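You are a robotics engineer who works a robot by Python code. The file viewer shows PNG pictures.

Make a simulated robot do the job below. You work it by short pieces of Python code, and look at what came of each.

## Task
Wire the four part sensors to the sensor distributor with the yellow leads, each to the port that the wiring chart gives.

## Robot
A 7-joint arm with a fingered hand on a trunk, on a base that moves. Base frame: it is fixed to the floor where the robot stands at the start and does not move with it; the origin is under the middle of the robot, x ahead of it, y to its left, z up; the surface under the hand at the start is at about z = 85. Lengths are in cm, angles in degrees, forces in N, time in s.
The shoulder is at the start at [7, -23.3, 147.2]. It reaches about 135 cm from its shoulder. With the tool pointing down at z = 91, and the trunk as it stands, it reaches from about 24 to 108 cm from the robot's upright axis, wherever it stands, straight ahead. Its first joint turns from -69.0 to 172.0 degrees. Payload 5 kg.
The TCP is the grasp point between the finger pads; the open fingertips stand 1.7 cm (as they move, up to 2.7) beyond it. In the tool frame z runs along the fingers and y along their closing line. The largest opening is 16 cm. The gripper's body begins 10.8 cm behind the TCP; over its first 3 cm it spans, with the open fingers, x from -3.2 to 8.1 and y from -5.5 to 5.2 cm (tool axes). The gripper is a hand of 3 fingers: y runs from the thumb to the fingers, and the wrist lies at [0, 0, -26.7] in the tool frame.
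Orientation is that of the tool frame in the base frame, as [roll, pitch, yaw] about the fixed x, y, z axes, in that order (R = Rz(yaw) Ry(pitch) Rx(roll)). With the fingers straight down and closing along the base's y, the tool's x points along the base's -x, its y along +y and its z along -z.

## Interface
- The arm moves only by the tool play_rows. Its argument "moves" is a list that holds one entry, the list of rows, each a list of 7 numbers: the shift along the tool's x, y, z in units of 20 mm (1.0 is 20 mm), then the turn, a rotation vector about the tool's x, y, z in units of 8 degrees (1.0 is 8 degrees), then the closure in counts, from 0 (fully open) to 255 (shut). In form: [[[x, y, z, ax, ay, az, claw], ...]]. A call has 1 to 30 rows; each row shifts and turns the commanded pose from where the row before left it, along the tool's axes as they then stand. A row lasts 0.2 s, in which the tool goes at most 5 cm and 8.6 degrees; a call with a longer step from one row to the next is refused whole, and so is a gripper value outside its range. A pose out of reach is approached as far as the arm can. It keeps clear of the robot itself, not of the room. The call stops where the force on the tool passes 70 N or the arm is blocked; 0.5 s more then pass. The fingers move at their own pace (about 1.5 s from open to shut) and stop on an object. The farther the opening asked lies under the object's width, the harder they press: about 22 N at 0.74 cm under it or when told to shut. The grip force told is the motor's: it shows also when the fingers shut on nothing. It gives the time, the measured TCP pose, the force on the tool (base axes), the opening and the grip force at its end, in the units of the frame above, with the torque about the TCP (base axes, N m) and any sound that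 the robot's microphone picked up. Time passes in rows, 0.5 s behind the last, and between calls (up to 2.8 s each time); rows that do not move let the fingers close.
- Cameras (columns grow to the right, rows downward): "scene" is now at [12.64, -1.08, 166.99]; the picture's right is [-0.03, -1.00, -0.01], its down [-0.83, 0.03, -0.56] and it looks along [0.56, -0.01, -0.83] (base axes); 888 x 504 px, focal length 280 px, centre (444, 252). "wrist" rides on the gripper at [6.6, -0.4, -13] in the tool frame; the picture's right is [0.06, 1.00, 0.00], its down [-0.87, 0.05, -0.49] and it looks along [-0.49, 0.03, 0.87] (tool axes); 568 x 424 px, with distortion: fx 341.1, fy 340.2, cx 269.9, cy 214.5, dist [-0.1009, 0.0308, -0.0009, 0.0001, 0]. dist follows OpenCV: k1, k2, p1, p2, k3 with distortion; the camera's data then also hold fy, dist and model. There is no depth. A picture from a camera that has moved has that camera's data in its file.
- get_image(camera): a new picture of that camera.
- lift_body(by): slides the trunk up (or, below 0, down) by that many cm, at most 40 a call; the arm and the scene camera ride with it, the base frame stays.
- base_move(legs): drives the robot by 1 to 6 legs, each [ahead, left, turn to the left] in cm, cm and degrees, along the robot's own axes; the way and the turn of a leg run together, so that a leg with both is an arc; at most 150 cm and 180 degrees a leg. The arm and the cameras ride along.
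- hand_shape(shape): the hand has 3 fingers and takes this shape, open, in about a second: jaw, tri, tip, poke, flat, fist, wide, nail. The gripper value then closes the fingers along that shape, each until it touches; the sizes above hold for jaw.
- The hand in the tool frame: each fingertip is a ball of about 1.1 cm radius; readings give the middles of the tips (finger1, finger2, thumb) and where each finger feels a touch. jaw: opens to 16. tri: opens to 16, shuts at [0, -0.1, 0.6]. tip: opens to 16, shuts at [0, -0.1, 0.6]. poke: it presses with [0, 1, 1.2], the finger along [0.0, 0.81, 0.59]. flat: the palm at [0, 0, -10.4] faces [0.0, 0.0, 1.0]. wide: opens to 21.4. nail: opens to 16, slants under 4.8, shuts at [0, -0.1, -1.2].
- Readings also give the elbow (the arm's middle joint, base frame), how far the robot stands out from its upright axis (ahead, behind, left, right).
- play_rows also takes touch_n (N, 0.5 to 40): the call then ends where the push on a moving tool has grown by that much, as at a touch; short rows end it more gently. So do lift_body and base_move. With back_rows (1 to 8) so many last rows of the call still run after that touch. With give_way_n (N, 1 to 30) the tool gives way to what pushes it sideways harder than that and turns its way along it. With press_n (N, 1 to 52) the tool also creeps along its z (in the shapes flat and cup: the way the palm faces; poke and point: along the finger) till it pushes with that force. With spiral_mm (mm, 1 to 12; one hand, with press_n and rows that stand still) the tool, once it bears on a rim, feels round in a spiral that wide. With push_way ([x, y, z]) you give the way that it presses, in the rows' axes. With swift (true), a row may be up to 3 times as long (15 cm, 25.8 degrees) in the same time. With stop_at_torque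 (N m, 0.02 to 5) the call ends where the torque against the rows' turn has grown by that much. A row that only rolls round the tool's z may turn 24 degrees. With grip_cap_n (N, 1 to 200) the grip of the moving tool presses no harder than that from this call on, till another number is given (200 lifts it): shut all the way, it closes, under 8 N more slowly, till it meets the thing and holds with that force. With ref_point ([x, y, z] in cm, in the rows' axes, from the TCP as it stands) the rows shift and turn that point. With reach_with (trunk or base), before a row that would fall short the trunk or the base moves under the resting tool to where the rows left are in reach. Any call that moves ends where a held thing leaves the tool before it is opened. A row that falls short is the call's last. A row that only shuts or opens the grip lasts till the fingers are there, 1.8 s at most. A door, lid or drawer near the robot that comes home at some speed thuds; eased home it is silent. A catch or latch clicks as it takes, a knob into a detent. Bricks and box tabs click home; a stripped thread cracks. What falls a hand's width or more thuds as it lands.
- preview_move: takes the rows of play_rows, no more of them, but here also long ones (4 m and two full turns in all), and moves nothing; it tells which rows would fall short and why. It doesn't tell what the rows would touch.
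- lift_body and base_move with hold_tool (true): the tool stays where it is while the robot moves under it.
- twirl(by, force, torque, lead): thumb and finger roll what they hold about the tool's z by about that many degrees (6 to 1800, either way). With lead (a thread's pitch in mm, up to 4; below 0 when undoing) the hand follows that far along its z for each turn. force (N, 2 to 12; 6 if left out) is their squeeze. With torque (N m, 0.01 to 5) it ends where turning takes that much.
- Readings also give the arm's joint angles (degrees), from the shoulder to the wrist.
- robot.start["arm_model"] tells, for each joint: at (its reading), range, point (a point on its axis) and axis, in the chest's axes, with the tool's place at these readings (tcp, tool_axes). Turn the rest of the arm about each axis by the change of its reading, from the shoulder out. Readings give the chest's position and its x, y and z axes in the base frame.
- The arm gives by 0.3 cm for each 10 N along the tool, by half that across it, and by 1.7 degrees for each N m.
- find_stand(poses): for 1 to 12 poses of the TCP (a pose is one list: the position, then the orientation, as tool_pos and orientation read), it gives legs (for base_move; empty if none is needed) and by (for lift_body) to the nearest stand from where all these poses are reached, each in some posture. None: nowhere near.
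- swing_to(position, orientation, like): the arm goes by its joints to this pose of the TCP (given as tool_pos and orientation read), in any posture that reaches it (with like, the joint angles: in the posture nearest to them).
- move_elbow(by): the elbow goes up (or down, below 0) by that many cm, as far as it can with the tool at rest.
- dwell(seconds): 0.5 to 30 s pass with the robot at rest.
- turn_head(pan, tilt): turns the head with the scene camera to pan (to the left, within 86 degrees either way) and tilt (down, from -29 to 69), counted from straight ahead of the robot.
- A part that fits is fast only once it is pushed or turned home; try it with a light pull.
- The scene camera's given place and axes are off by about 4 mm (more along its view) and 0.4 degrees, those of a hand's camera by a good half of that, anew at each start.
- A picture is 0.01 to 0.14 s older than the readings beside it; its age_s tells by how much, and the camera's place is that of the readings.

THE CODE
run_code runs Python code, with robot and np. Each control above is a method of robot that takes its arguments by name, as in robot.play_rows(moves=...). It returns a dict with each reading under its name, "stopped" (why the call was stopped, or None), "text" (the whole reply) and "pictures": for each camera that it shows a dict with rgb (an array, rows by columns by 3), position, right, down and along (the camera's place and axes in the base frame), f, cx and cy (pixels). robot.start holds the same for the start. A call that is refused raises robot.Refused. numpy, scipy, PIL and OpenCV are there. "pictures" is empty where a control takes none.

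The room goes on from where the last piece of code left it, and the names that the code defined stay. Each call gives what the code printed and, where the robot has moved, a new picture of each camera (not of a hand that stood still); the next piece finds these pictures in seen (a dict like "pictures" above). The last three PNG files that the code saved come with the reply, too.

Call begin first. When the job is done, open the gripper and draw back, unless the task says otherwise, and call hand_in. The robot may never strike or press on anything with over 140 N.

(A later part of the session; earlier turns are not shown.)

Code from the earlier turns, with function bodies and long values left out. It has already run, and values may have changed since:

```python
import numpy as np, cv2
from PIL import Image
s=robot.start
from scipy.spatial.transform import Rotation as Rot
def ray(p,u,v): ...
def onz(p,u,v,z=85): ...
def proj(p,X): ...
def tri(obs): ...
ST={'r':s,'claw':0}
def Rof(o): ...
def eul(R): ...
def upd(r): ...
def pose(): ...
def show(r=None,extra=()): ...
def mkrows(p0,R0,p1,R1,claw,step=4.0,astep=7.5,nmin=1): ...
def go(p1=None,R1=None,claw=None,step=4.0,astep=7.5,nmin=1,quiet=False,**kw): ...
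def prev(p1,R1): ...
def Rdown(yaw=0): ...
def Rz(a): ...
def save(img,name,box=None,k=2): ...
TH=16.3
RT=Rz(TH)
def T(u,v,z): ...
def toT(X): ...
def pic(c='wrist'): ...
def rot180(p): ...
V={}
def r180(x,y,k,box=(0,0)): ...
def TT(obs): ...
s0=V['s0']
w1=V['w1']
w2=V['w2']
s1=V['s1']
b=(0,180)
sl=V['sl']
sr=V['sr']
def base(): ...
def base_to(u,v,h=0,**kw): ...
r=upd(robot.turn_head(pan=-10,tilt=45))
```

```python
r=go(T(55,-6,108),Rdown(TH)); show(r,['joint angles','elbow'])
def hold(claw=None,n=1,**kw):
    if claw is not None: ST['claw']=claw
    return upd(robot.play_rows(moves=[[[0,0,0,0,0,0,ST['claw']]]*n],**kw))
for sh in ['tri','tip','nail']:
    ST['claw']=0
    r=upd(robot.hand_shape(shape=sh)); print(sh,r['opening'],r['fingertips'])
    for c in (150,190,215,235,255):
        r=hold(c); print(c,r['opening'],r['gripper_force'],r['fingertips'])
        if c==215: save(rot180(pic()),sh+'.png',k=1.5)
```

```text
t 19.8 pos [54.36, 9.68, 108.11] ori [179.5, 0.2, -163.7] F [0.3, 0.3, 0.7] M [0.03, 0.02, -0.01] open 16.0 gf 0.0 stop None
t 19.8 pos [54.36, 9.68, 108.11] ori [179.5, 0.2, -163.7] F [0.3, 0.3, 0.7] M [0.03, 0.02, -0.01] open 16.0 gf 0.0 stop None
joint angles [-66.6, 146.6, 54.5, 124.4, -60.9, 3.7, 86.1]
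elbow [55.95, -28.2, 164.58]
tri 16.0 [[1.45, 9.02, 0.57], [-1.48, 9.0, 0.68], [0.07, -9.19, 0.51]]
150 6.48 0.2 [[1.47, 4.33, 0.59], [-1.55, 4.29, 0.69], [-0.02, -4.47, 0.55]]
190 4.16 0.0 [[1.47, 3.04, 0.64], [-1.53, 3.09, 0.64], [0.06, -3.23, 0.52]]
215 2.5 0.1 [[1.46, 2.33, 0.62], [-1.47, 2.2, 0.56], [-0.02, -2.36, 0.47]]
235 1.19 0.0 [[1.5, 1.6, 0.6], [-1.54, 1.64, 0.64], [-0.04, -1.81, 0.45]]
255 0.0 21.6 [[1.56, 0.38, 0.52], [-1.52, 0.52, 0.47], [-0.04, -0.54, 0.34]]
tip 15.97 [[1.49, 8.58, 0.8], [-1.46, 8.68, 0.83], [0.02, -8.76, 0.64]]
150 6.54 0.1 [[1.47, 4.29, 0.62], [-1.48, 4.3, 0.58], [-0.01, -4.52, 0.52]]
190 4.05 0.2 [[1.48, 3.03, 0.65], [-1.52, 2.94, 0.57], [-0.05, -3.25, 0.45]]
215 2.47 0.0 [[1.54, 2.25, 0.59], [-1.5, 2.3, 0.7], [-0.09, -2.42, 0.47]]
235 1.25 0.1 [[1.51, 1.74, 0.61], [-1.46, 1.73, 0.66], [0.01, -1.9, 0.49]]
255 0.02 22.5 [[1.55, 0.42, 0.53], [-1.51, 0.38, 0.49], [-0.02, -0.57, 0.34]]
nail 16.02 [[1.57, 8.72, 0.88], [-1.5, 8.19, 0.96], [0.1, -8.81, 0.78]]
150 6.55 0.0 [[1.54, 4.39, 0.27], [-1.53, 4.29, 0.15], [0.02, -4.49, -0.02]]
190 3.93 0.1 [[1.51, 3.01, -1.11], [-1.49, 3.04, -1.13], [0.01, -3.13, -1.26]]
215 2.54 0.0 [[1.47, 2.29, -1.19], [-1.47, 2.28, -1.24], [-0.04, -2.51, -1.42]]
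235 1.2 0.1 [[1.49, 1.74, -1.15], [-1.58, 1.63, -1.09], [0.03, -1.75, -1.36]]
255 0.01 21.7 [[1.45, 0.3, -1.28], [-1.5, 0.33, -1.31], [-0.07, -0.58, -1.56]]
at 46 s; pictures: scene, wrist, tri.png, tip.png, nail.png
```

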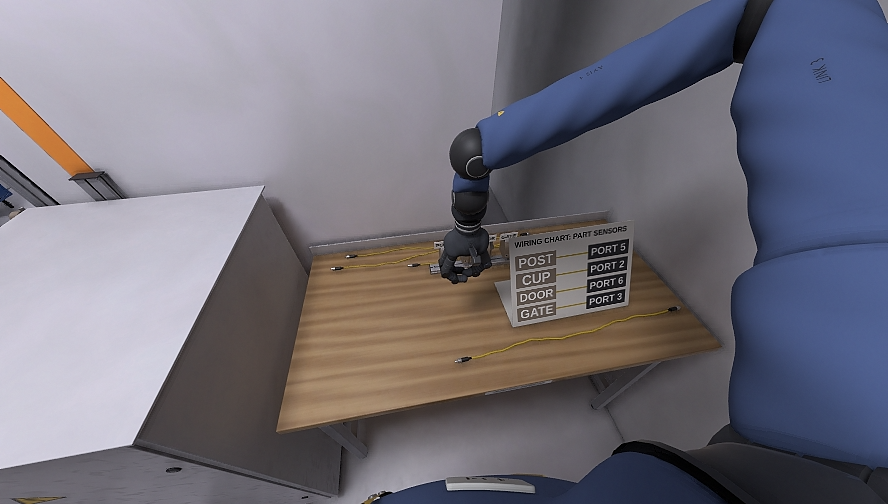

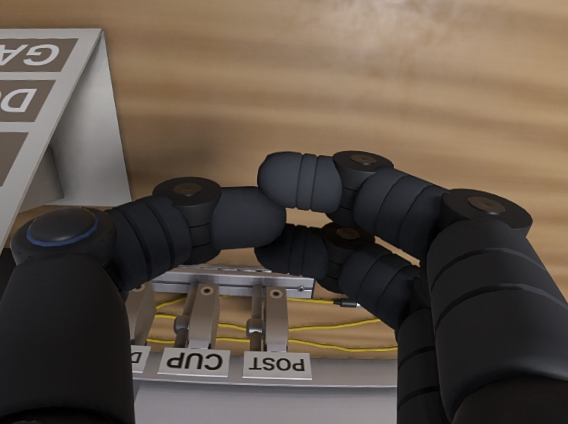

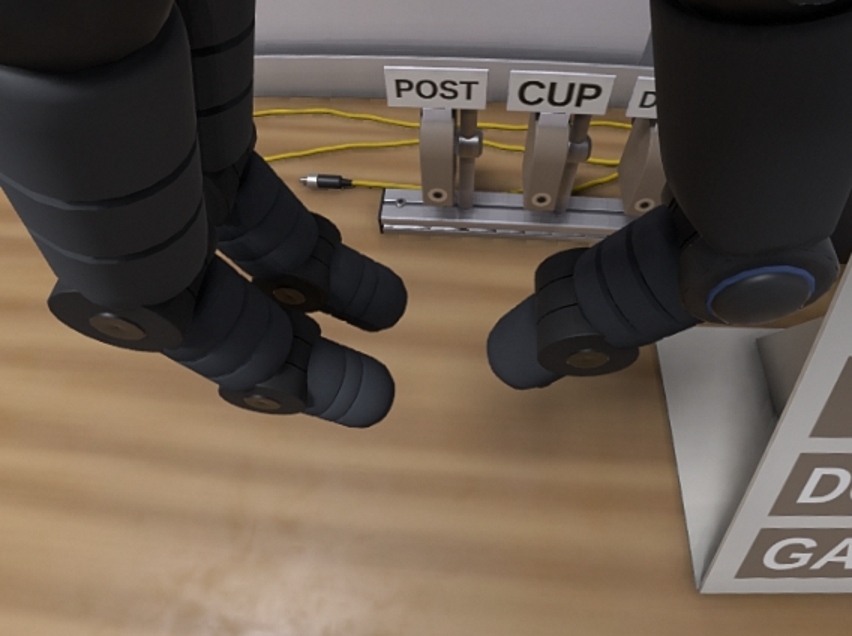

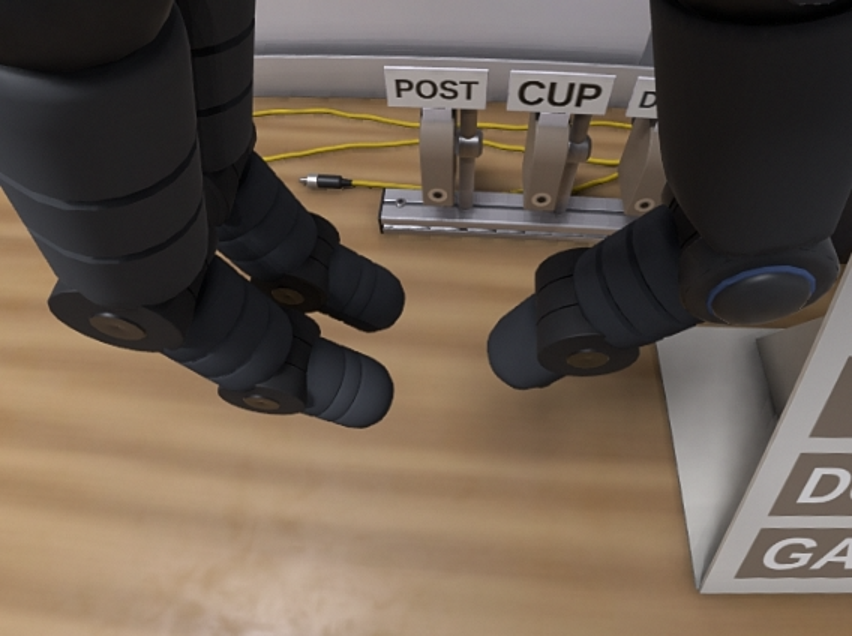

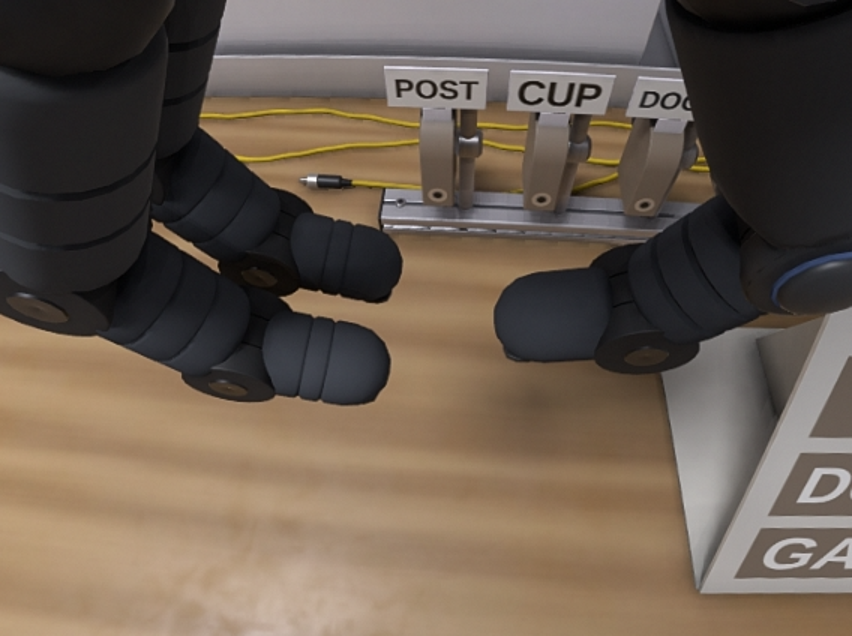

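```python
V['w4']=seen['wrist']
r=upd(robot.hand_shape(shape='tip')); ST['claw']=0
hold(170)
print(prev(T(41.5,-5.5,98),Rdown(TH+90)))
r=go(T(45,-4,106),Rdown(TH+90)); show(r,['joint angles','elbow'])
V['w5']=pic()
r=go(T(42,-3,94),Rdown(TH+90),touch_n=5); show(r,['joint angles','elbow'])
V['w6']=pic()
save(rot180(V['w5']),'a.png',k=2);save(rot180(V['w6']),'b.png',k=2)
```

```text
would fall short: row 1, 2, 3, 4, 5, 6 (row 1: joint 1, 2 at its end (1 is at the shoulder); short by 1.5 cm and 8.0 degrees; another posture of the arm reaches the last pose; with reach_with the robot looks for a place from which the rows are in reach)
fingertips at the last pose, as now bent (base frame): [[38.4, 3.9, 97.3], [37.6, 6.8, 97.3], [45.2, 7.4, 97.4]]
t 52.9 pos [52.04, 9.31, 107.63] ori [179.6, 0.2, -140.9] F [0.3, 0.2, -0.4] M [0.01, 0.0, -0.03] open 5.44 gf 0.1 stop None
t 52.9 pos [52.04, 9.31, 107.63] ori [179.6, 0.2, -140.9] F [0.3, 0.2, -0.4] M [0.01, 0.0, -0.03] open 5.44 gf 0.1 stop None
joint angles [-66.0, 147.3, 53.3, 127.2, -59.7, 2.6, 66.1]
elbow [55.85, -27.16, 165.16]
t 53.6 pos [51.48, 9.11, 106.96] ori [179.3, 0.2, -137.6] F [-0.6, 0.8, 0.0] M [-0.01, -0.01, -0.01] open 5.44 gf 0.1 stop None
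t 53.6 pos [51.48, 9.11, 106.96] ori [179.3, 0.2, -137.6] F [-0.6, 0.8, 0.0] M [-0.01, -0.01, -0.01] open 5.44 gf 0.1 stop None
joint angles [-66.3, 147.1, 52.8, 127.8, -58.9, 1.7, 62.8]
elbow [55.99, -27.62, 165.03]
at 54 s; pictures: scene, wrist, a.png, b.png
```

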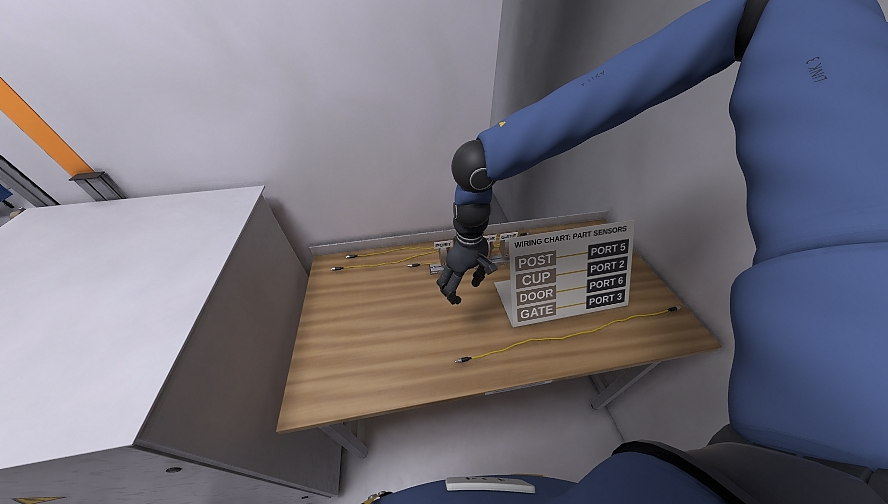

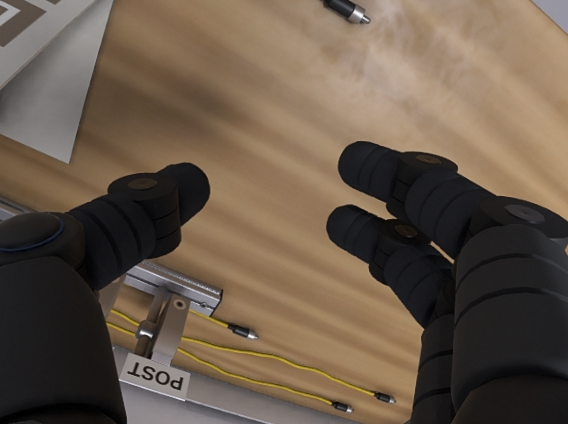

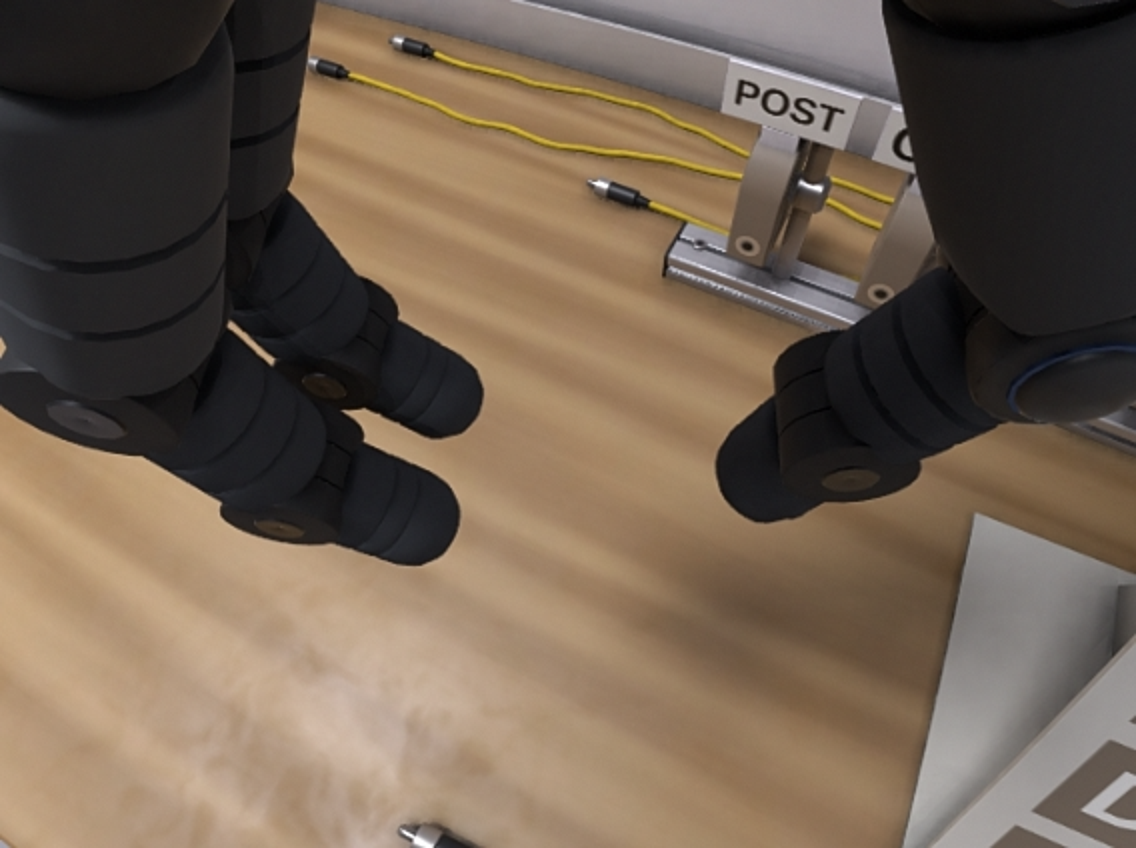

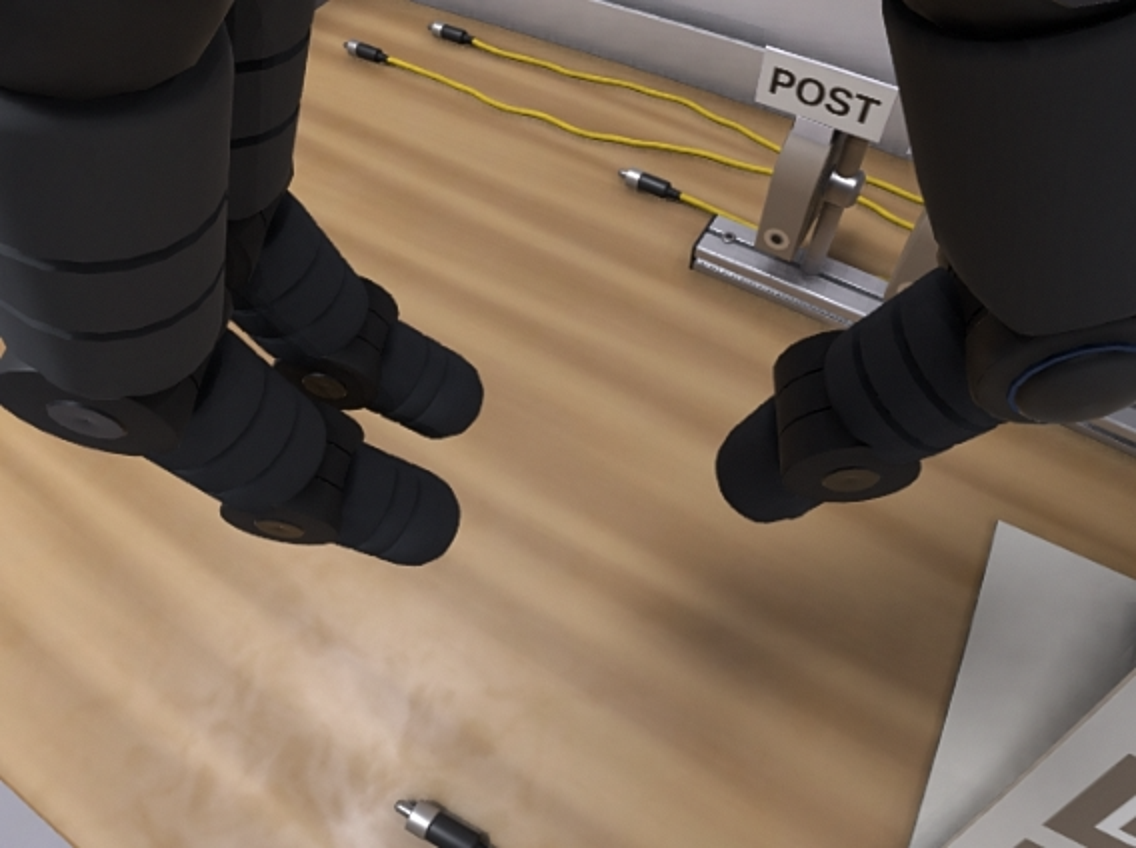

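```python
from scipy.optimize import least_squares
AM=s['arm_model'];Q0=np.array(AM['at']);QR=np.array(AM['range']);PT=np.array(AM['point']);AX=np.array(AM['axis']);AX/=np.linalg.norm(AX,axis=1)[:,None]
TA=np.array(AM['tool_axes']).T
def chest():
    r=ST['r']; return np.array(r['chest position']),np.array(r['chest axes']).T
def rodr(a,t):
    K=np.array([[0,-a[2],a[1]],[a[2],0,-a[0]],[-a[1],a[0],0]]);return np.eye(3)+np.sin(t)*K+(1-np.cos(t))*K@K
def fk(q,ch=None):
    c,C=ch or chest()
    R=np.eye(3);t=np.zeros(3);pts=[]
    for i in range(7):
        pts.append(R@PT[i]+t)
        Ri=rodr(AX[i],np.radians(q[i]-Q0[i]))
        t=t+R@(PT[i]-Ri@PT[i]);R=R@Ri
    return c+C@(R@np.array(AM['tcp'])+t),C@R@TA,np.array([c+C@p for p in pts])
def ik(p,R,q0,ch=None,w=1e-3):
    ch=ch or chest()
    def f(q):
        P,Rr,_=fk(q,ch);return np.r_[P-p,30*Rot.from_matrix(Rr@R.T).as_rotvec(),w*(q-q0)]
    o=least_squares(f,np.clip(q0,QR[:,0]+.01,QR[:,1]-.01),bounds=(QR[:,0],QR[:,1]))
    return o.x,np.linalg.norm(o.fun[:6])
def chest_at(u,v,h=0,z=147.2): return (T(u+0.3,v-0.5,z),Rz(TH+h))
def sols(p,R,ch=None,n=30,seed=0):
    rg=np.random.default_rng(seed);out=[]
    for i in range(n):
        q,e=ik(p,R,rg.uniform(QR[:,0],QR[:,1]),ch,1e-4)
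        if e<0.1:
            m=np.minimum(q-QR[:,0],QR[:,1]-q)
            out.append((m.min(),q,toT(fk(q,ch)[2][3])))
    out.sort(key=lambda a:-a[0]);return out
q=np.array(ST['r']['joint angles']);P,R,pts=fk(q);print(P,eul(R),pts,ST['r']['tool_pos'],ST['r']['elbow'])
for nm,pp,yy in [('front',T(42,-4,87),90),('sens',T(71,-12,93),0),('port',T(72,-64,92),0),('back',T(88,33,87),90)]:
    print(nm)
    for m,q,e in sols(pp,Rdown(TH+yy))[:8]: print(round(m),q.round(),e.round())
```

```text
[ 50.95   9.69 107.21] [ 179.58    0.38 -137.41] [[  1.89  -4.84 147.24]
 [  4.38 -13.27 147.25]
 [ 19.41 -18.36 152.92]
 [ 56.05 -27.14 164.73]
 [ 50.67   9.26 143.3 ]
 [ 50.95   9.42 133.88]
 [ 50.95   9.48 128.38]] [51.48, 9.11, 106.96] [55.99, -27.62, 165.03]
front
6 [  71.   38. -103.  126.  -78.  -26.   -3.] [ 44. -46. 131.]
0 [ 102.   18. -147.  127.  -38.  -19.    4.] [ 54. -29. 155.]
0 [ 65.  39. -95. 126. -84. -28.  -4.] [ 42. -46. 128.]
0 [ 65.  39. -95. 126. -84. -28.  -4.] [ 42. -46. 128.]
0 [ 65.  39. -95. 126. -84. -28.  -4.] [ 42. -46. 128.]
0 [ 65.  39. -95. 126. -84. -28.  -4.] [ 42. -46. 128.]
0 [ 65.  39. -95. 126. -84. -28.  -4.] [ 42. -46. 128.]
sens
9 [  82.   38. -101.   93.  -75.   -7.   56.] [ 47. -45. 140.]
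0 [ 73.  38. -86.  92. -84. -13.  53.] [ 45. -45. 134.]
0 [ 108.   23. -147.   98.  -39.   11.   71.] [ 52. -34. 161.]
0 [ 73.  38. -86.  92. -84. -13.  53.] [ 45. -45. 134.]
0 [ 73.  38. -86.  92. -84. -13.  53.] [ 45. -45. 134.]
0 [ 73.  38. -86.  92. -84. -13.  53.] [ 45. -45. 134.]
port
13 [  81.   60. -102.   62.  -71.    5.    3.] [ 32. -60. 142.]
6 [  32.   21.   28.   72.    4. -109. -128.] [ 31. -36. 105.]
5 [ 69.  59. -79.  59. -79.  -5.  -2.] [ 31. -60. 137.]
5 [  34.   18.   37.   71.  -22. -110. -109.] [ 33. -34. 105.]
4 [  32.   25.   16.   70.   35. -111. -150.] [ 30. -39. 106.]
3 [ 66.  59. -72.  58. -81.  -9.  -3.] [ 30. -60. 135.]
3 [  32.   27.   13.   68.   42. -112. -155.] [ 30. -40. 107.]
1 [ 76.   9.  91.  57.  83. -13. 115.] [ 54. -26. 133.]
back
3 [  63.  -20.  -22.   16.  -50.  -75. -103.] [ 49.   7. 127.]
3 [  55.  -20.  -16.   29.  -36.  -86. -118.] [ 46.   7. 120.]
2 [  52.  -21.  -16.   35.  -19.  -89. -134.] [ 43.   7. 118.]
2 [  51.  -21.  -16.   36.  -14.  -90. -139.] [ 43.   8. 117.]
0 [  50.  -23.  -18.   36.    9.  -90. -160.] [ 42.   9. 117.]
at 54 s; pictures: none, as the robot has not moved
```

```python
from scipy.optimize import minimize
def best(p,R,ch,q0=np.array([82,38,-101,93,-75,-7,56.])):
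    q,e=ik(p,R,q0,ch,1e-4)
    def con(x):
        P,Rr,_=fk(x[:7],ch);return np.r_[P-p,30*Rot.from_matrix(Rr@R.T).as_rotvec()]
    o=minimize(lambda x:-x[7]/10,np.r_[q,0],constraints=[{'type':'eq','fun':con},{'type':'ineq','fun':lambda x:np.r_[x[:7]-QR[:,0]-x[7],QR[:,1]-x[:7]-x[7]]}],method='SLSQP',options=dict(maxiter=60))
    if np.linalg.norm(con(o.x))>0.1: return -99,o.x[:7],None
    return o.x[7],o.x[:7],toT(fk(o.x[:7],ch)[2][3])
for nm,pp,yy in [('front',T(42,-4,87),90),('sens',T(71,-12,93),0),('port6',T(72,-64,92),0),('back',T(88,33,87),90),('high',T(72,-40,122),0)]:
    print(nm)
    for bu,bv,bz in [(-6,9,147),(-6,9,154),(-6,9,135),(0,15,147),(0,15,154),(-15,15,154),(0,-5,154)]:
        m,q,e=best(pp,Rdown(TH+yy),chest_at(bu,bv,0,bz)); print((bu,bv,bz),round(m),q.round(),None if e is None else e.round())
```

```text
front
(-6, 9, 147) 17 [  82.   34. -118.  127.  -67.  -24.   -1.] [ 48. -43. 139.]
(-6, 9, 154) 23 [  78.   33. -121.  121.  -61.  -28.   -7.] [ 48. -42. 142.]
(-6, 9, 135) 9 [  90.   36. -110.  135.  -75.  -14.    7.] [ 48. -45. 134.]
(0, 15, 147) 10 [  73.   45. -110.  134.  -74.  -31.   -3.] [ 47. -45. 134.]
(0, 15, 154) 17 [  68.   44. -113.  127.  -67.  -35.  -11.] [ 46. -45. 137.]
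(-15, 15, 154) 26 [  81.   38. -121.  113.  -58.  -20.  -19.] [ 37. -40. 145.]
(0, -5, 154) 22 [  79.   13. -125.  121.  -62.  -28.   14.] [ 61. -38. 142.]
sens
(-6, 9, 147) 24 [  96.   33. -123.   96.  -60.    2.   62.] [ 50. -42. 150.]
(-6, 9, 154) 26 [  89.   32. -121.   92.  -58.   -2.   59.] [ 50. -41. 152.]
(-6, 9, 135) 22 [ 107.   34. -125.  102.  -62.    9.   66.] [ 48. -43. 148.]
(0, 15, 147) 24 [  96.   42. -123.  105.  -60.   -2.   61.] [ 51. -43. 150.]
(0, 15, 154) 26 [  89.   41. -121.  100.  -58.   -6.   58.] [ 51. -42. 152.]
(-15, 15, 154) 26 [  88.   31. -121.   77.  -58.    6.   48.] [ 42. -34. 151.]
(0, -5, 154) 26 [  89.   22. -121.   98.  -58.   -5.   74.] [ 60. -46. 152.]
port6
(-6, 9, 147) 23 [  92.   58. -124.   65.  -61.   14.   11.] [ 33. -60. 147.]
(-6, 9, 154) 27 [  84.   56. -120.   60.  -57.   14.   10.] [ 35. -59. 149.]
(-6, 9, 135) 16 [ 107.   59. -131.   70.  -68.   17.   11.] [ 31. -61. 142.]
(0, 15, 147) 23 [  93.   65. -124.   68.  -61.   13.    6.] [ 34. -57. 147.]
(0, 15, 154) 27 [  84.   62. -120.   63.  -57.   13.    5.] [ 36. -56. 150.]
(-15, 15, 154) 16 [  76.   36. -131.   18.  -57.   41.   -1.] [ 37. -39. 141.]
(0, -5, 154) 27 [  87.   60. -120.   85.  -57.    2.   25.] [ 38. -75. 151.]
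back
(-6, 9, 147) -5 [  80.  -27. -152.   18.  -52.   48.  -22.] [ 49.  13. 135.]
(-6, 9, 154) -24 [  73.  -28. -171.   15.  -29.   56.   -0.] [ 47.  13. 136.]
(-6, 9, 135) 2 [  93.  -21. -138.   35.  -58.   41.  -23.] [ 52.   9. 135.]
(0, 15, 147) 15 [  81.   -8. -112.   47.  -69.    8.  -32.] [ 61.   3. 138.]
(0, 15, 154) 13 [  72.  -10. -101.   36.  -71.   -3.  -43.] [ 59.   5. 137.]
(-15, 15, 154) -99 [  71.  -22. -187.    8.    0.   63.   23.] None
(0, -5, 154) -99 [  60.  -33.  -18.    7.   -3.  -72. -140.] None
high
(-6, 9, 147) 11 [ 127.   50. -136.   94.  -73.   22.   38.] [ 33. -56. 168.]
(-6, 9, 154) 14 [ 120.   52. -133.   94.  -70.   17.   38.] [ 34. -56. 171.]
(-6, 9, 135) 7 [ 137.   46. -140.   91.  -77.   30.   35.] [ 31. -53. 163.]
(0, 15, 147) 8 [ 132.   58. -139.   99.  -76.   19.   34.] [ 32. -54. 166.]
(0, 15, 154) 11 [ 124.   60. -136.   99.  -73.   14.   34.] [ 33. -55. 169.]
(-15, 15, 154) 14 [ 114.   46. -133.   74.  -70.   23.   26.] [ 31. -46. 169.]
(0, -5, 154) 17 [ 121.   48. -130.  109.  -67.   14.   57.] [ 42. -68. 173.]
at 54 s; pictures: none, as the robot has not moved
```

```python
def short(r): return 'out of reach' in r['text'] or 'short by' in r['text']
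def notes(r):
    known=('t:','tool_pos','orientation','wrist_force','moment','opening','gripper_force','shape','fingertips','joint angles','elbow','joints allow','trunk travel','robot x','stands out','chest','head pan')
    return [l for l in r['text'].split('\n') if not l.startswith(known)]
def show(r=None,extra=()):
    r=r or ST['r']
    R=RT.T@Rof(r['orientation'])
    print('t',r['t'],'T',toT(r['tool_pos']),'ori',eul(R).round(1),'F',toT(r['wrist_force']).round(1),'M',toT(r['moment']),'open',r['opening'],'gf',r['gripper_force'],'q',np.round(r['joint angles']).astype(int).tolist(),'elb',toT(r['elbow']).round(),*notes(r))
    for k in extra: print(k,r.get(k))
def go(p1=None,R1=None,claw=None,step=4.0,astep=7.5,nmin=1,quiet=False,**kw):
    p0,R0=pose()
    p1=p0 if p1 is None else np.array(p1,float); R1=R0 if R1 is None else R1
    if claw is not None: ST['claw']=claw
    rows=mkrows(p0,R0,p1,R1,ST['claw'],step,astep,nmin)
    for i in range(0,len(rows),30):
        r=upd(robot.play_rows(moves=[rows[i:i+30]],**kw))
        if r['stopped'] or short(r): break
    if not quiet or r['stopped'] or short(r): show(r)
    return r
r=upd(robot.lift_body(by=7));show()
r=go(T(62,-12,126),Rdown(TH+20))
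r=base_to(-6,16,0);show()
qa=np.array(ST['r']['joint angles'])
m,qb,e=best(T(60,-5,126),Rdown(TH+20),chest());print(m,qb,e)
for t in np.linspace(0,1,11):
    P,R,pts=fk(qa+(qb-qa)*t);print(toT(P).round(),R[:,2],toT(pts[3]).round(),toT(pts[4]).round())
```

```text
t 55.0 T [ 52.05  -5.68 113.84] ori [ 179.3    0.2 -153.9] F [ 0.  -0.3 -0.1] M [ 0.    0.01 -0.05] open 5.44 gf 0.1 q [-66, 147, 53, 128, -59, 2, 63] elb [ 46. -42. 172.]
t 56.6 T [ 62.05 -11.85 126.36] ori [ 179.7    0.3 -159.8] F [-0.   0.3  0.4] M [0.03 0.01 0.01] open 5.44 gf 0.1 q [-56, 143, 53, 117, -65, 17, 55] elb [ 40. -46. 178.]
base (array([-6.06, 15.87]), -0.3000000000000007) None
t 58.2 T [ 62.69  -4.99 126.36] ori [ 179.9    0.2 -160. ] F [0.4 0.1 0.2] M [-0.   -0.01 -0.02] open 5.44 gf 0.0 q [-56, 143, 53, 117, -65, 17, 55] elb [ 41. -39. 178.]
19.592475331589984 [ 124.61   38.74 -127.41  120.45  -64.41   15.69   56.43] [ 40.2  -39.57 178.36]
[ 62.  -4. 127.] [ 0.01 -0.   -1.  ] [ 41. -38. 179.] [ 60.  -4. 162.]
[ 63. -23. 133.] [ 0.11 -0.04 -0.99] [ 28. -47. 184.] [ 57. -20. 168.]
[ 58. -37. 135.] [ 0.15  0.01 -0.99] [ 15. -54. 182.] [ 51. -34. 170.]
[ 53. -43. 132.] [ 0.15  0.14 -0.98] [  6. -59. 175.] [ 45. -44. 167.]
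[ 50. -41. 126.] [ 0.12  0.3  -0.94] [  2. -62. 165.] [ 42. -48. 160.]
[ 52. -33. 120.] [ 0.06  0.46 -0.88] [  5. -63. 155.] [ 44. -46. 153.]
[ 54. -21. 118.] [-0.04  0.56 -0.83] [ 12. -62. 149.] [ 49. -39. 149.]
[ 56. -10. 118.] [-0.15  0.55 -0.82] [ 23. -58. 148.] [ 54. -29. 149.]
[ 57.  -2. 120.] [-0.21  0.44 -0.87] [ 33. -53. 153.] [ 57. -18. 152.]
[ 58.  -0. 122.] [-0.16  0.25 -0.96] [ 39. -47. 164.] [ 58. -10. 156.]
[ 60.  -5. 126.] [-0. -0. -1.] [ 40. -40. 178.] [ 58.  -4. 162.]
at 58 s; pictures: scene, wrist
```

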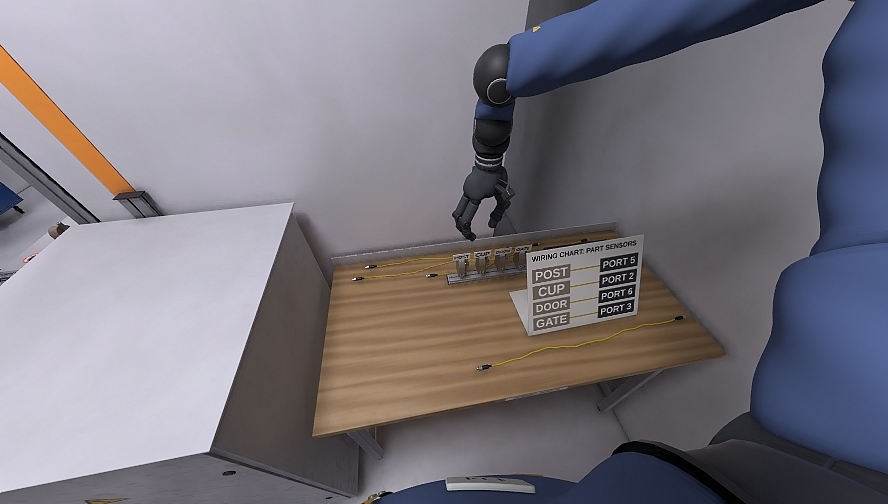

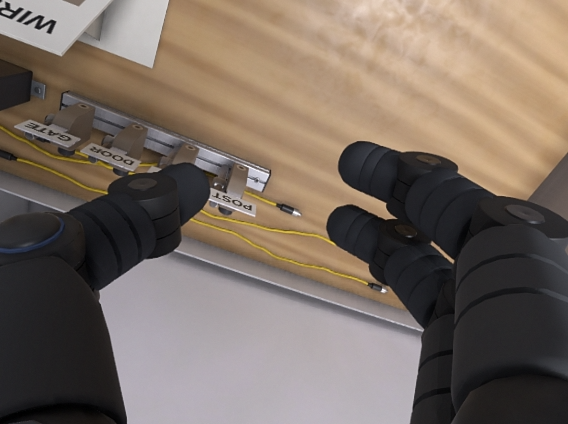

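```python
def swing(p,R,like=None):
    kw={} if like is None else dict(like=[float(x) for x in like])
    try:
        r=upd(robot.swing_to(position=[float(x) for x in p],orientation=[float(x) for x in eul(R)],**kw));show();return r
    except robot.Refused as e: print('refused',e)
m,qb,e=best(T(62,-5,127),Rdown(TH+20),chest());print(qb)
r=swing(T(62,-5,127),Rdown(TH+20),qb)
```

```text
[ 125.02   37.8  -127.57  117.68  -64.57   17.33   54.69]
refused it found no way there; nothing moved
at 58 s; pictures: scene, wrist
```

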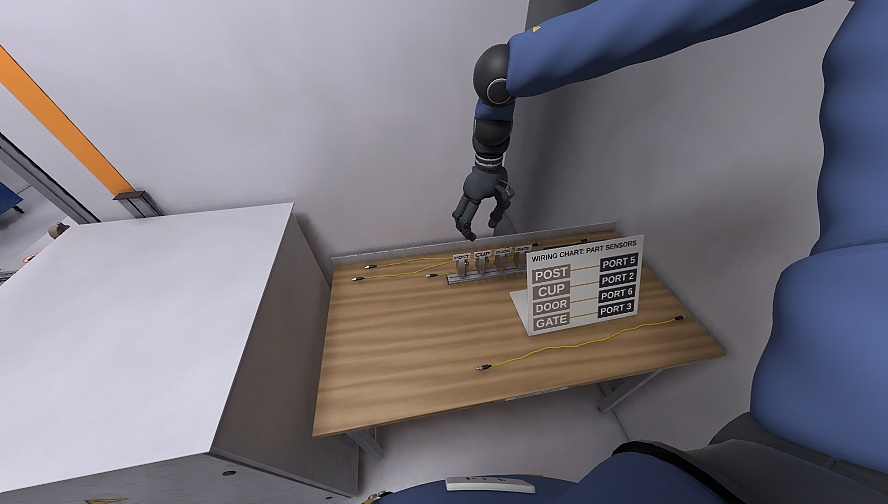

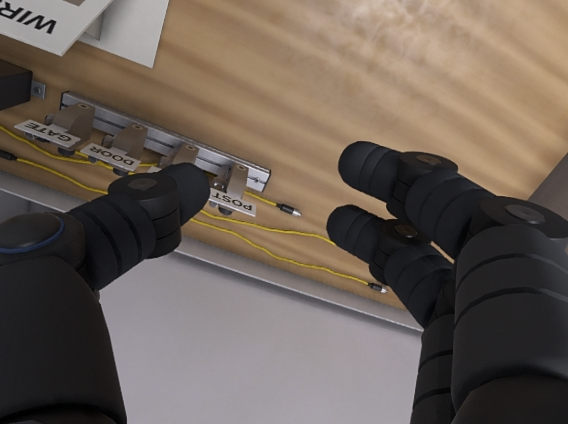

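```python
qa=np.array(ST['r']['joint angles'])
for t in (0.25,0.45,0.62,0.8,1.0):
    q=qa+(qb-qa)*t
    q[3]+=4*np.sin(np.pi*t)
    P,R,pts=fk(q);print(t,q.round(),toT(P).round(),toT(pts[3]).round())
    if P[2]<119: 
        P=P+[0,0,119-P[2]]
    r=swing(P,R,q)
    if r is None or r['stopped']: break
```

```text
0.25 [-11. 116.   8. 120. -65.  17.  55.] [ 53. -39. 133.] [ 10. -57. 179.]
t 63.0 T [ 53.41 -39.08 133.35] ori [175.8   7.3 165.1] F [-1.   0.2  0.1] M [-0.01 -0.01  0.01] open 5.44 gf 0.1 q [-12, 117, 10, 121, -65, 17, 57] elb [ 10. -57. 180.]
0.45 [ 26.  95. -28. 121. -65.  17.  55.] [ 49. -35. 122.] [  2. -64. 159.]
t 66.3 T [ 48.82 -35.24 122.56] ori [155.5   0.8 157.3] F [-0.2 -0.8 -0.6] M [-0.03  0.02 -0.01] open 5.44 gf 0.2 q [25, 96, -27, 123, -65, 17, 56] elb [  2. -64. 159.]
0.62 [ 56.  78. -59. 121. -65.  17.  55.] [ 53. -17. 118.] [ 14. -62. 147.]
t 69.3 T [ 52.9  -17.33 119.06] ori [144.2  -2.5 170.2] F [-0.2 -0.6  1.3] M [ 0.01  0.01 -0.01] open 5.44 gf 0.0 q [53, 77, -54, 122, -66, 16, 56] elb [ 14. -62. 147.]
0.8 [ 89.  59. -91. 120. -65.  17.  55.] [ 56.  -2. 121.] [ 33. -54. 154.]
t 72.4 T [ 55.91  -1.83 120.59] ori [ 149.6   -0.9 -170.1] F [-0.7 -0.5  0.8] M [-0.02  0.01  0.  ] open 5.44 gf 0.0 q [85, 58, -86, 120, -67, 16, 55] elb [ 33. -53. 152.]
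1.0 [ 125.   38. -128.  118.  -65.   17.   55.] [ 62.  -5. 128.] [ 40. -39. 180.]
t 76.0 T [ 61.92  -5.38 127.83] ori [ 179.8    0.1 -160.2] F [-0.5  0.5  0.5] M [ 0.   -0.03  0.02] open 5.44 gf 0.0 q [123, 38, -124, 118, -67, 17, 55] elb [ 40. -40. 178.]
at 76 s; pictures: scene, wrist
```

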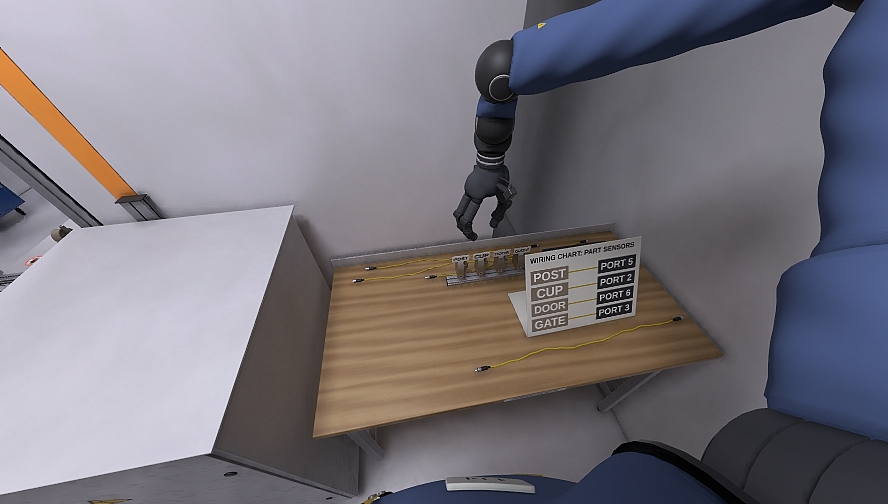

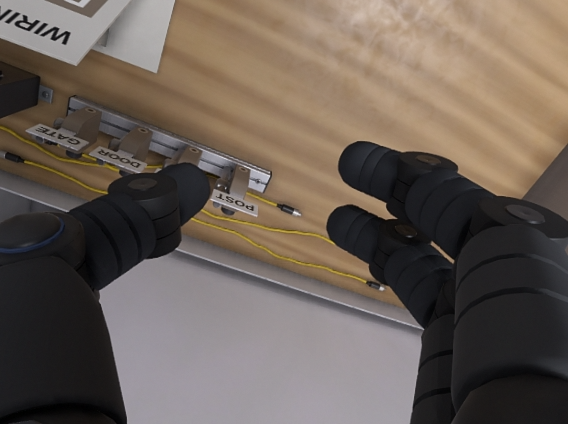

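```python
r=go(T(46,-4,106),Rdown(TH+90))
V['w5']=pic()
r=go(T(42,-2,96),Rdown(TH+90))
V['w6']=pic()
save(rot180(V['w5']),'a.png',k=2);save(rot180(V['w6']),'b.png',k=2)
```

```text
t 78.5 T [ 45.95  -4.09 105.87] ori [179.8  -0.3 -89.9] F [-0.1  0.8  0.2] M [-0.01  0.01 -0.01] open 5.44 gf 0.1 q [101, 41, -123, 133, -65, -11, -3] elb [ 45. -42. 161.]
t 79.4 T [41.84 -1.94 96.12] ori [-179.7    0.2  -89.8] F [0.2 0.3 0.4] M [-0.01  0.03 -0.02] open 5.44 gf 0.0 q [91, 37, -126, 131, -61, -22, -2] elb [ 47. -39. 152.]
at 79 s; pictures: scene, wrist, a.png, b.png
```

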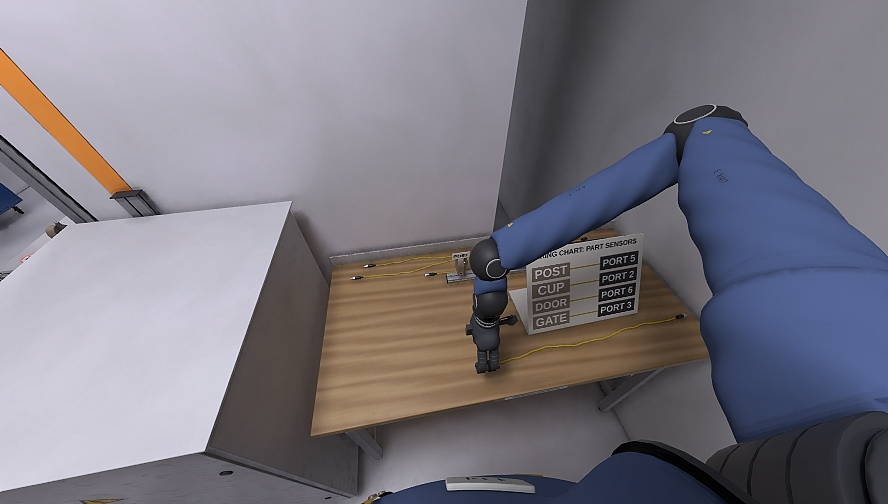

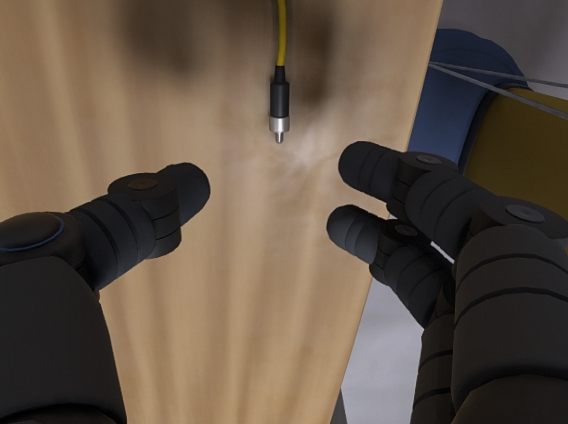

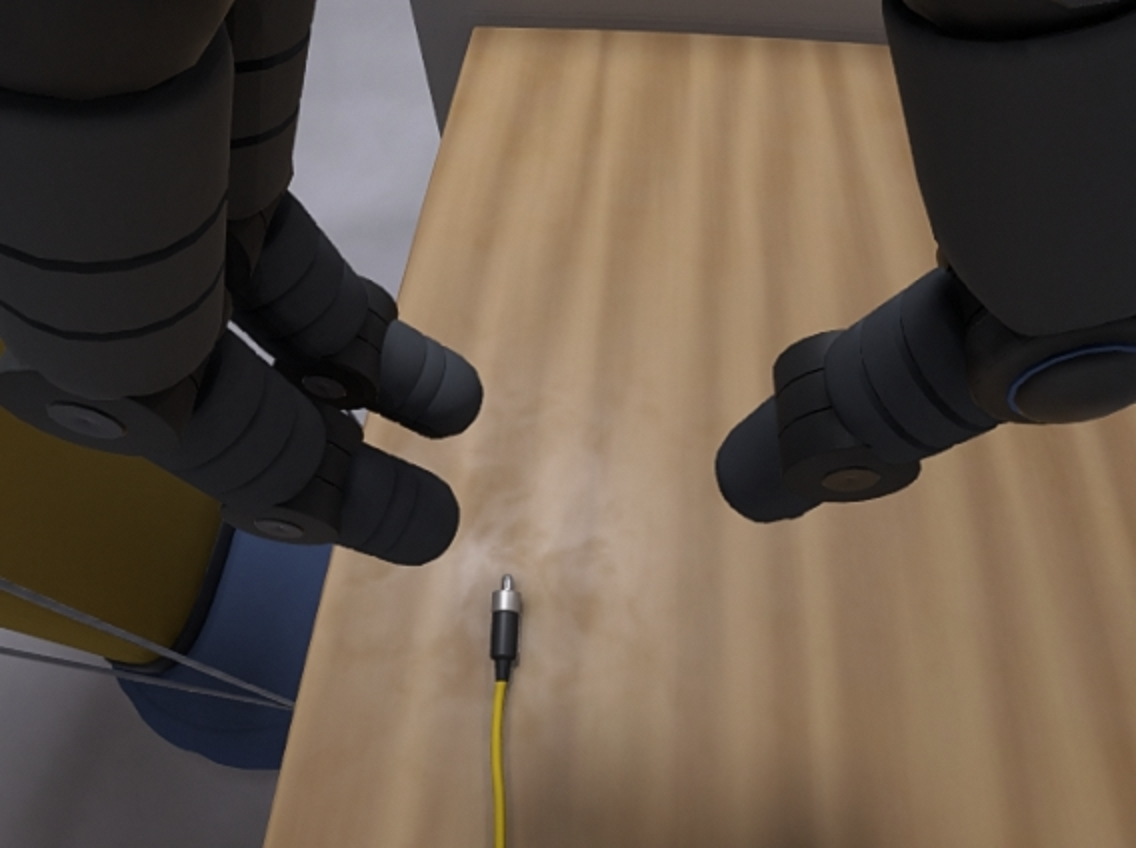

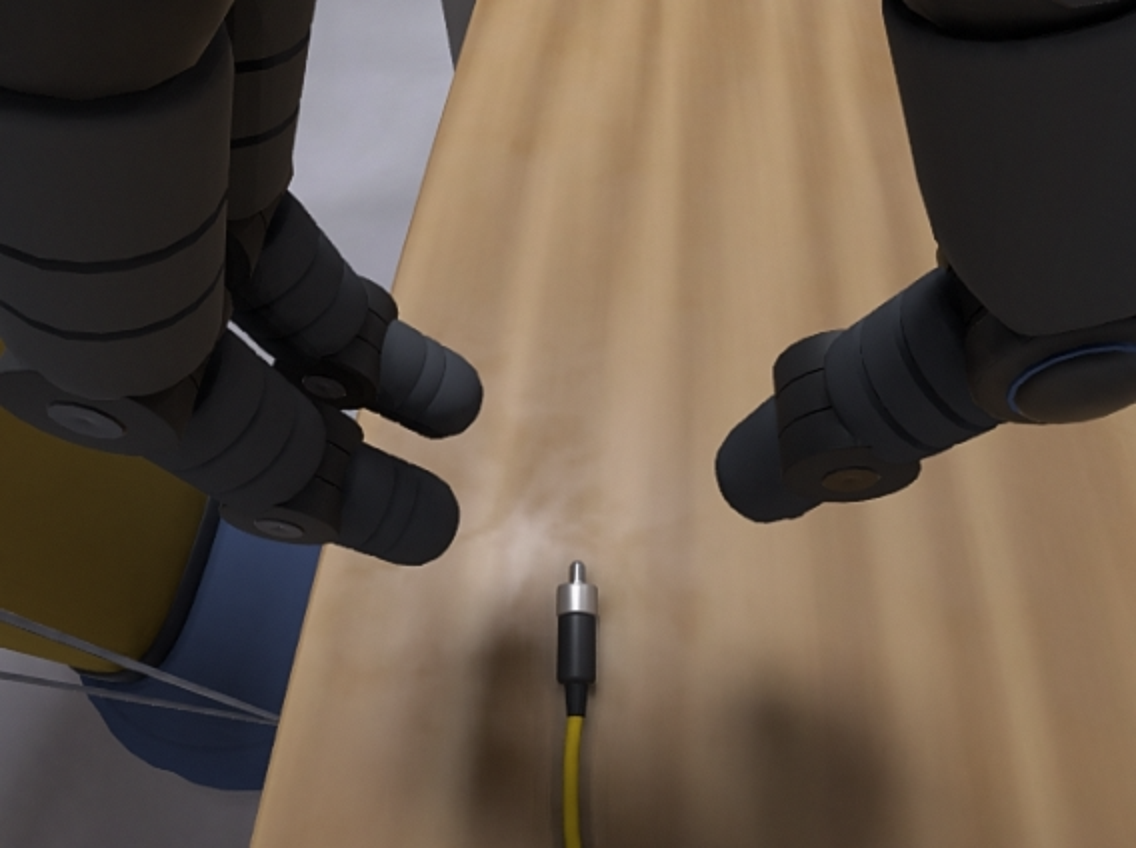

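```python
def crop(p,c,half=40,k=8,grid=True):
    # rot180 crop around original pixel c, with ticks in ORIGINAL pixel coordinates
    img=p['rgb'] if isinstance(p,dict) else p
    hw,hh=(half,half) if np.isscalar(half) else half
    cx,cy=int(round(c[0])),int(round(c[1]))
    pad=cv2.copyMakeBorder(img,200,200,200,200,cv2.BORDER_CONSTANT)
    a=pad[cy+200-hh:cy+200+hh+1,cx+200-hw:cx+200+hw+1]
    a=cv2.resize(a,None,fx=k,fy=k,interpolation=cv2.INTER_CUBIC)
    a=np.ascontiguousarray((255*(a/255.)**0.7).astype(np.uint8))
    if grid:
        for x in range(cx-hw,cx+hw+1):
            if x%5==0:
                X=int((x-cx+hw+.5)*k);cv2.line(a,(X,0),(X,10 if x%10==0 else 5),(255,0,0),1)
                if x%10==0: cv2.putText(a,str(x),(X-14,24),0,0.42,(255,0,0),1)
        for y in range(cy-hh,cy+hh+1):
            if y%5==0:
                Y=int((y-cy+hh+.5)*k);cv2.line(a,(0,Y),(10 if y%10==0 else 5,Y),(255,0,0),1)
                if y%10==0: cv2.putText(a,str(y),(12,Y+4),0,0.42,(255,0,0),1)
    return a
def mark(a,c,pts,half=40,k=8,col=(0,255,0),r=3):
    hw,hh=(half,half) if np.isscalar(half) else half
    cx,cy=int(round(c[0])),int(round(c[1]))
    for x,y in pts: cv2.circle(a,(int(round((x-cx+hw+.5)*k)),int(round((y-cy+hh+.5)*k))),r,col,1,cv2.LINE_AA)
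    return a
def sv(ims,name='a.png'): Image.fromarray(np.hstack(ims)).save(name)
r=go(T(42,-6,91),Rdown(TH+90)); V['w7']=pic()
r=go(T(44,-4,92),Rdown(TH+0)); V['w8']=pic()
X=T(41.5,-4.5,86.5)
sv([crop(V[n],proj(V[n],X)[0],(50,60),5) for n in('w6','w7','w8')])
```

```text
t 80.3 T [42.11 -6.25 91.15] ori [179.9   0.2 -89.9] F [-0.4  0.3  0.2] M [ 0.02 -0.05  0.03] open 5.44 gf 0.0 q [84, 43, -125, 126, -59, -26, -12] elb [ 43. -44. 148.]
t 83.2 T [44.12 -3.88 91.97] ori [179.9   0.  179.7] F [-0.3  0.4  0.3] M [ 0.01 -0.01  0.  ] open 5.44 gf 0.0 q [81, 42, -117, 125, -65, -25, 79] elb [ 44. -43. 145.]
at 83 s; pictures: scene, wrist, a.png
```

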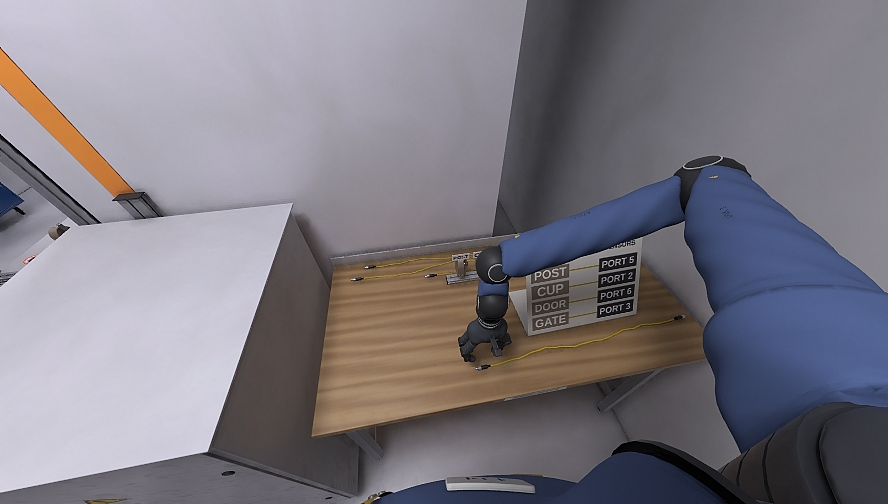

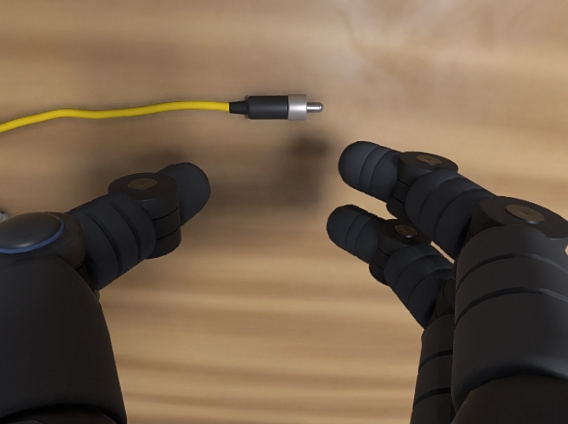

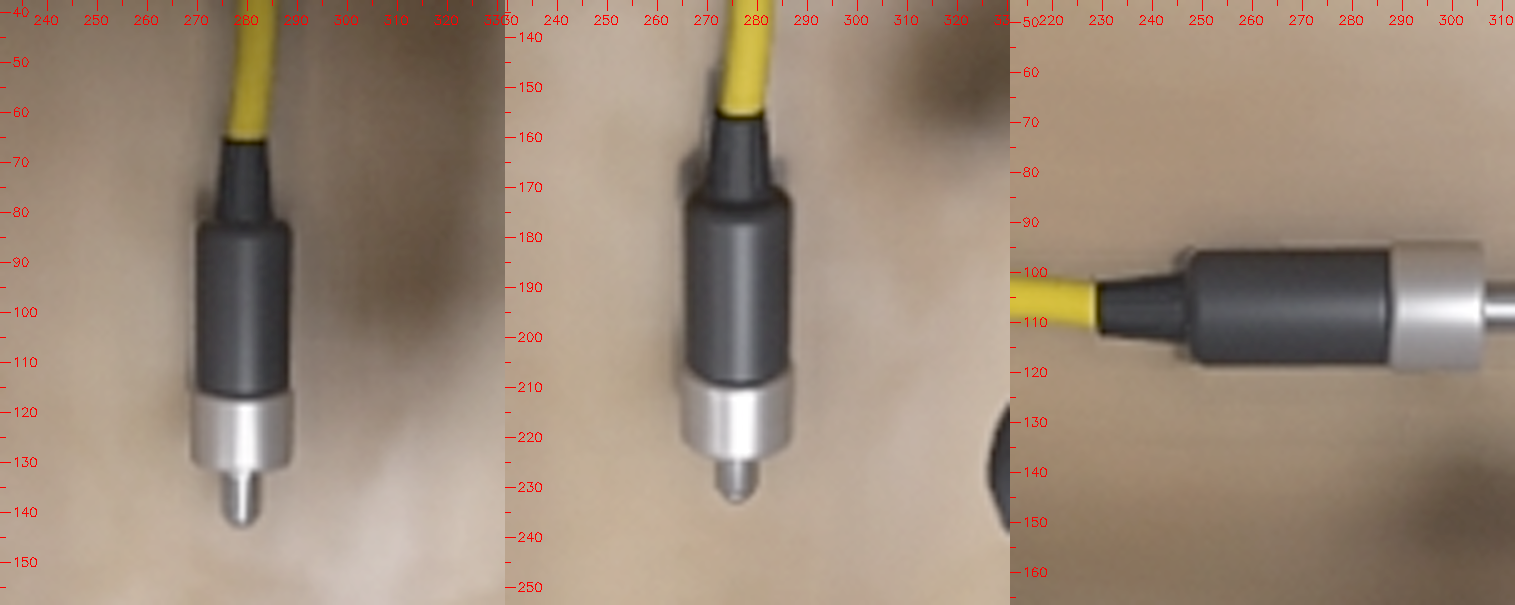

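```python
print(TT([(V['w6'],279,139.3),(V['w7'],276,229),(V['w8'],319,107)]))
print(TT([(V['w6'],279.7,65),(V['w7'],276.8,154.5),(V['w8'],229,107)]))
print(TT([(V['w6'],279,139.3),(V['w7'],276,229)]))
for z in (86,86.5):
    print([toT(onz(V['w8'],x,y,z)).round(2).tolist() for x,y in [(323.5,107),(306,107),(288,107),(247,107),(229,107),(297,94),(297,119.7),(270,95.5),(270,118.7),(312,102),(312,111.5)]])
```

```text
(array([41.49, -1.42, 85.45]), [[-1.3, 0.6], [0.2, 0.4], [-1.2, -1.5]])
(array([41.81, -6.4 , 85.43]), [[-1.2, 0.1], [0.3, 0.5], [-0.7, -1.1]])
(array([41.46, -1.49, 85.51]), [[-0.8, -0.0], [0.8, 0.0]])
[[41.45, -1.18, 86.0], [41.51, -2.13, 86.0], [41.57, -3.11, 86.0], [41.7, -5.33, 86.0], [41.75, -6.31, 86.0], [40.85, -2.68, 86.0], [42.23, -2.56, 86.0], [41.02, -4.12, 86.0], [42.27, -4.05, 86.0], [41.22, -1.84, 86.0], [41.73, -1.78, 86.0]]
[[41.35, -1.26, 86.5], [41.41, -2.19, 86.5], [41.47, -3.14, 86.5], [41.59, -5.3, 86.5], [41.64, -6.25, 86.5], [40.77, -2.73, 86.5], [42.11, -2.6, 86.5], [40.93, -4.13, 86.5], [42.14, -4.05, 86.5], [41.13, -1.9, 86.5], [41.62, -1.85, 86.5]]
at 83 s; pictures: none, as the robot has not moved
```

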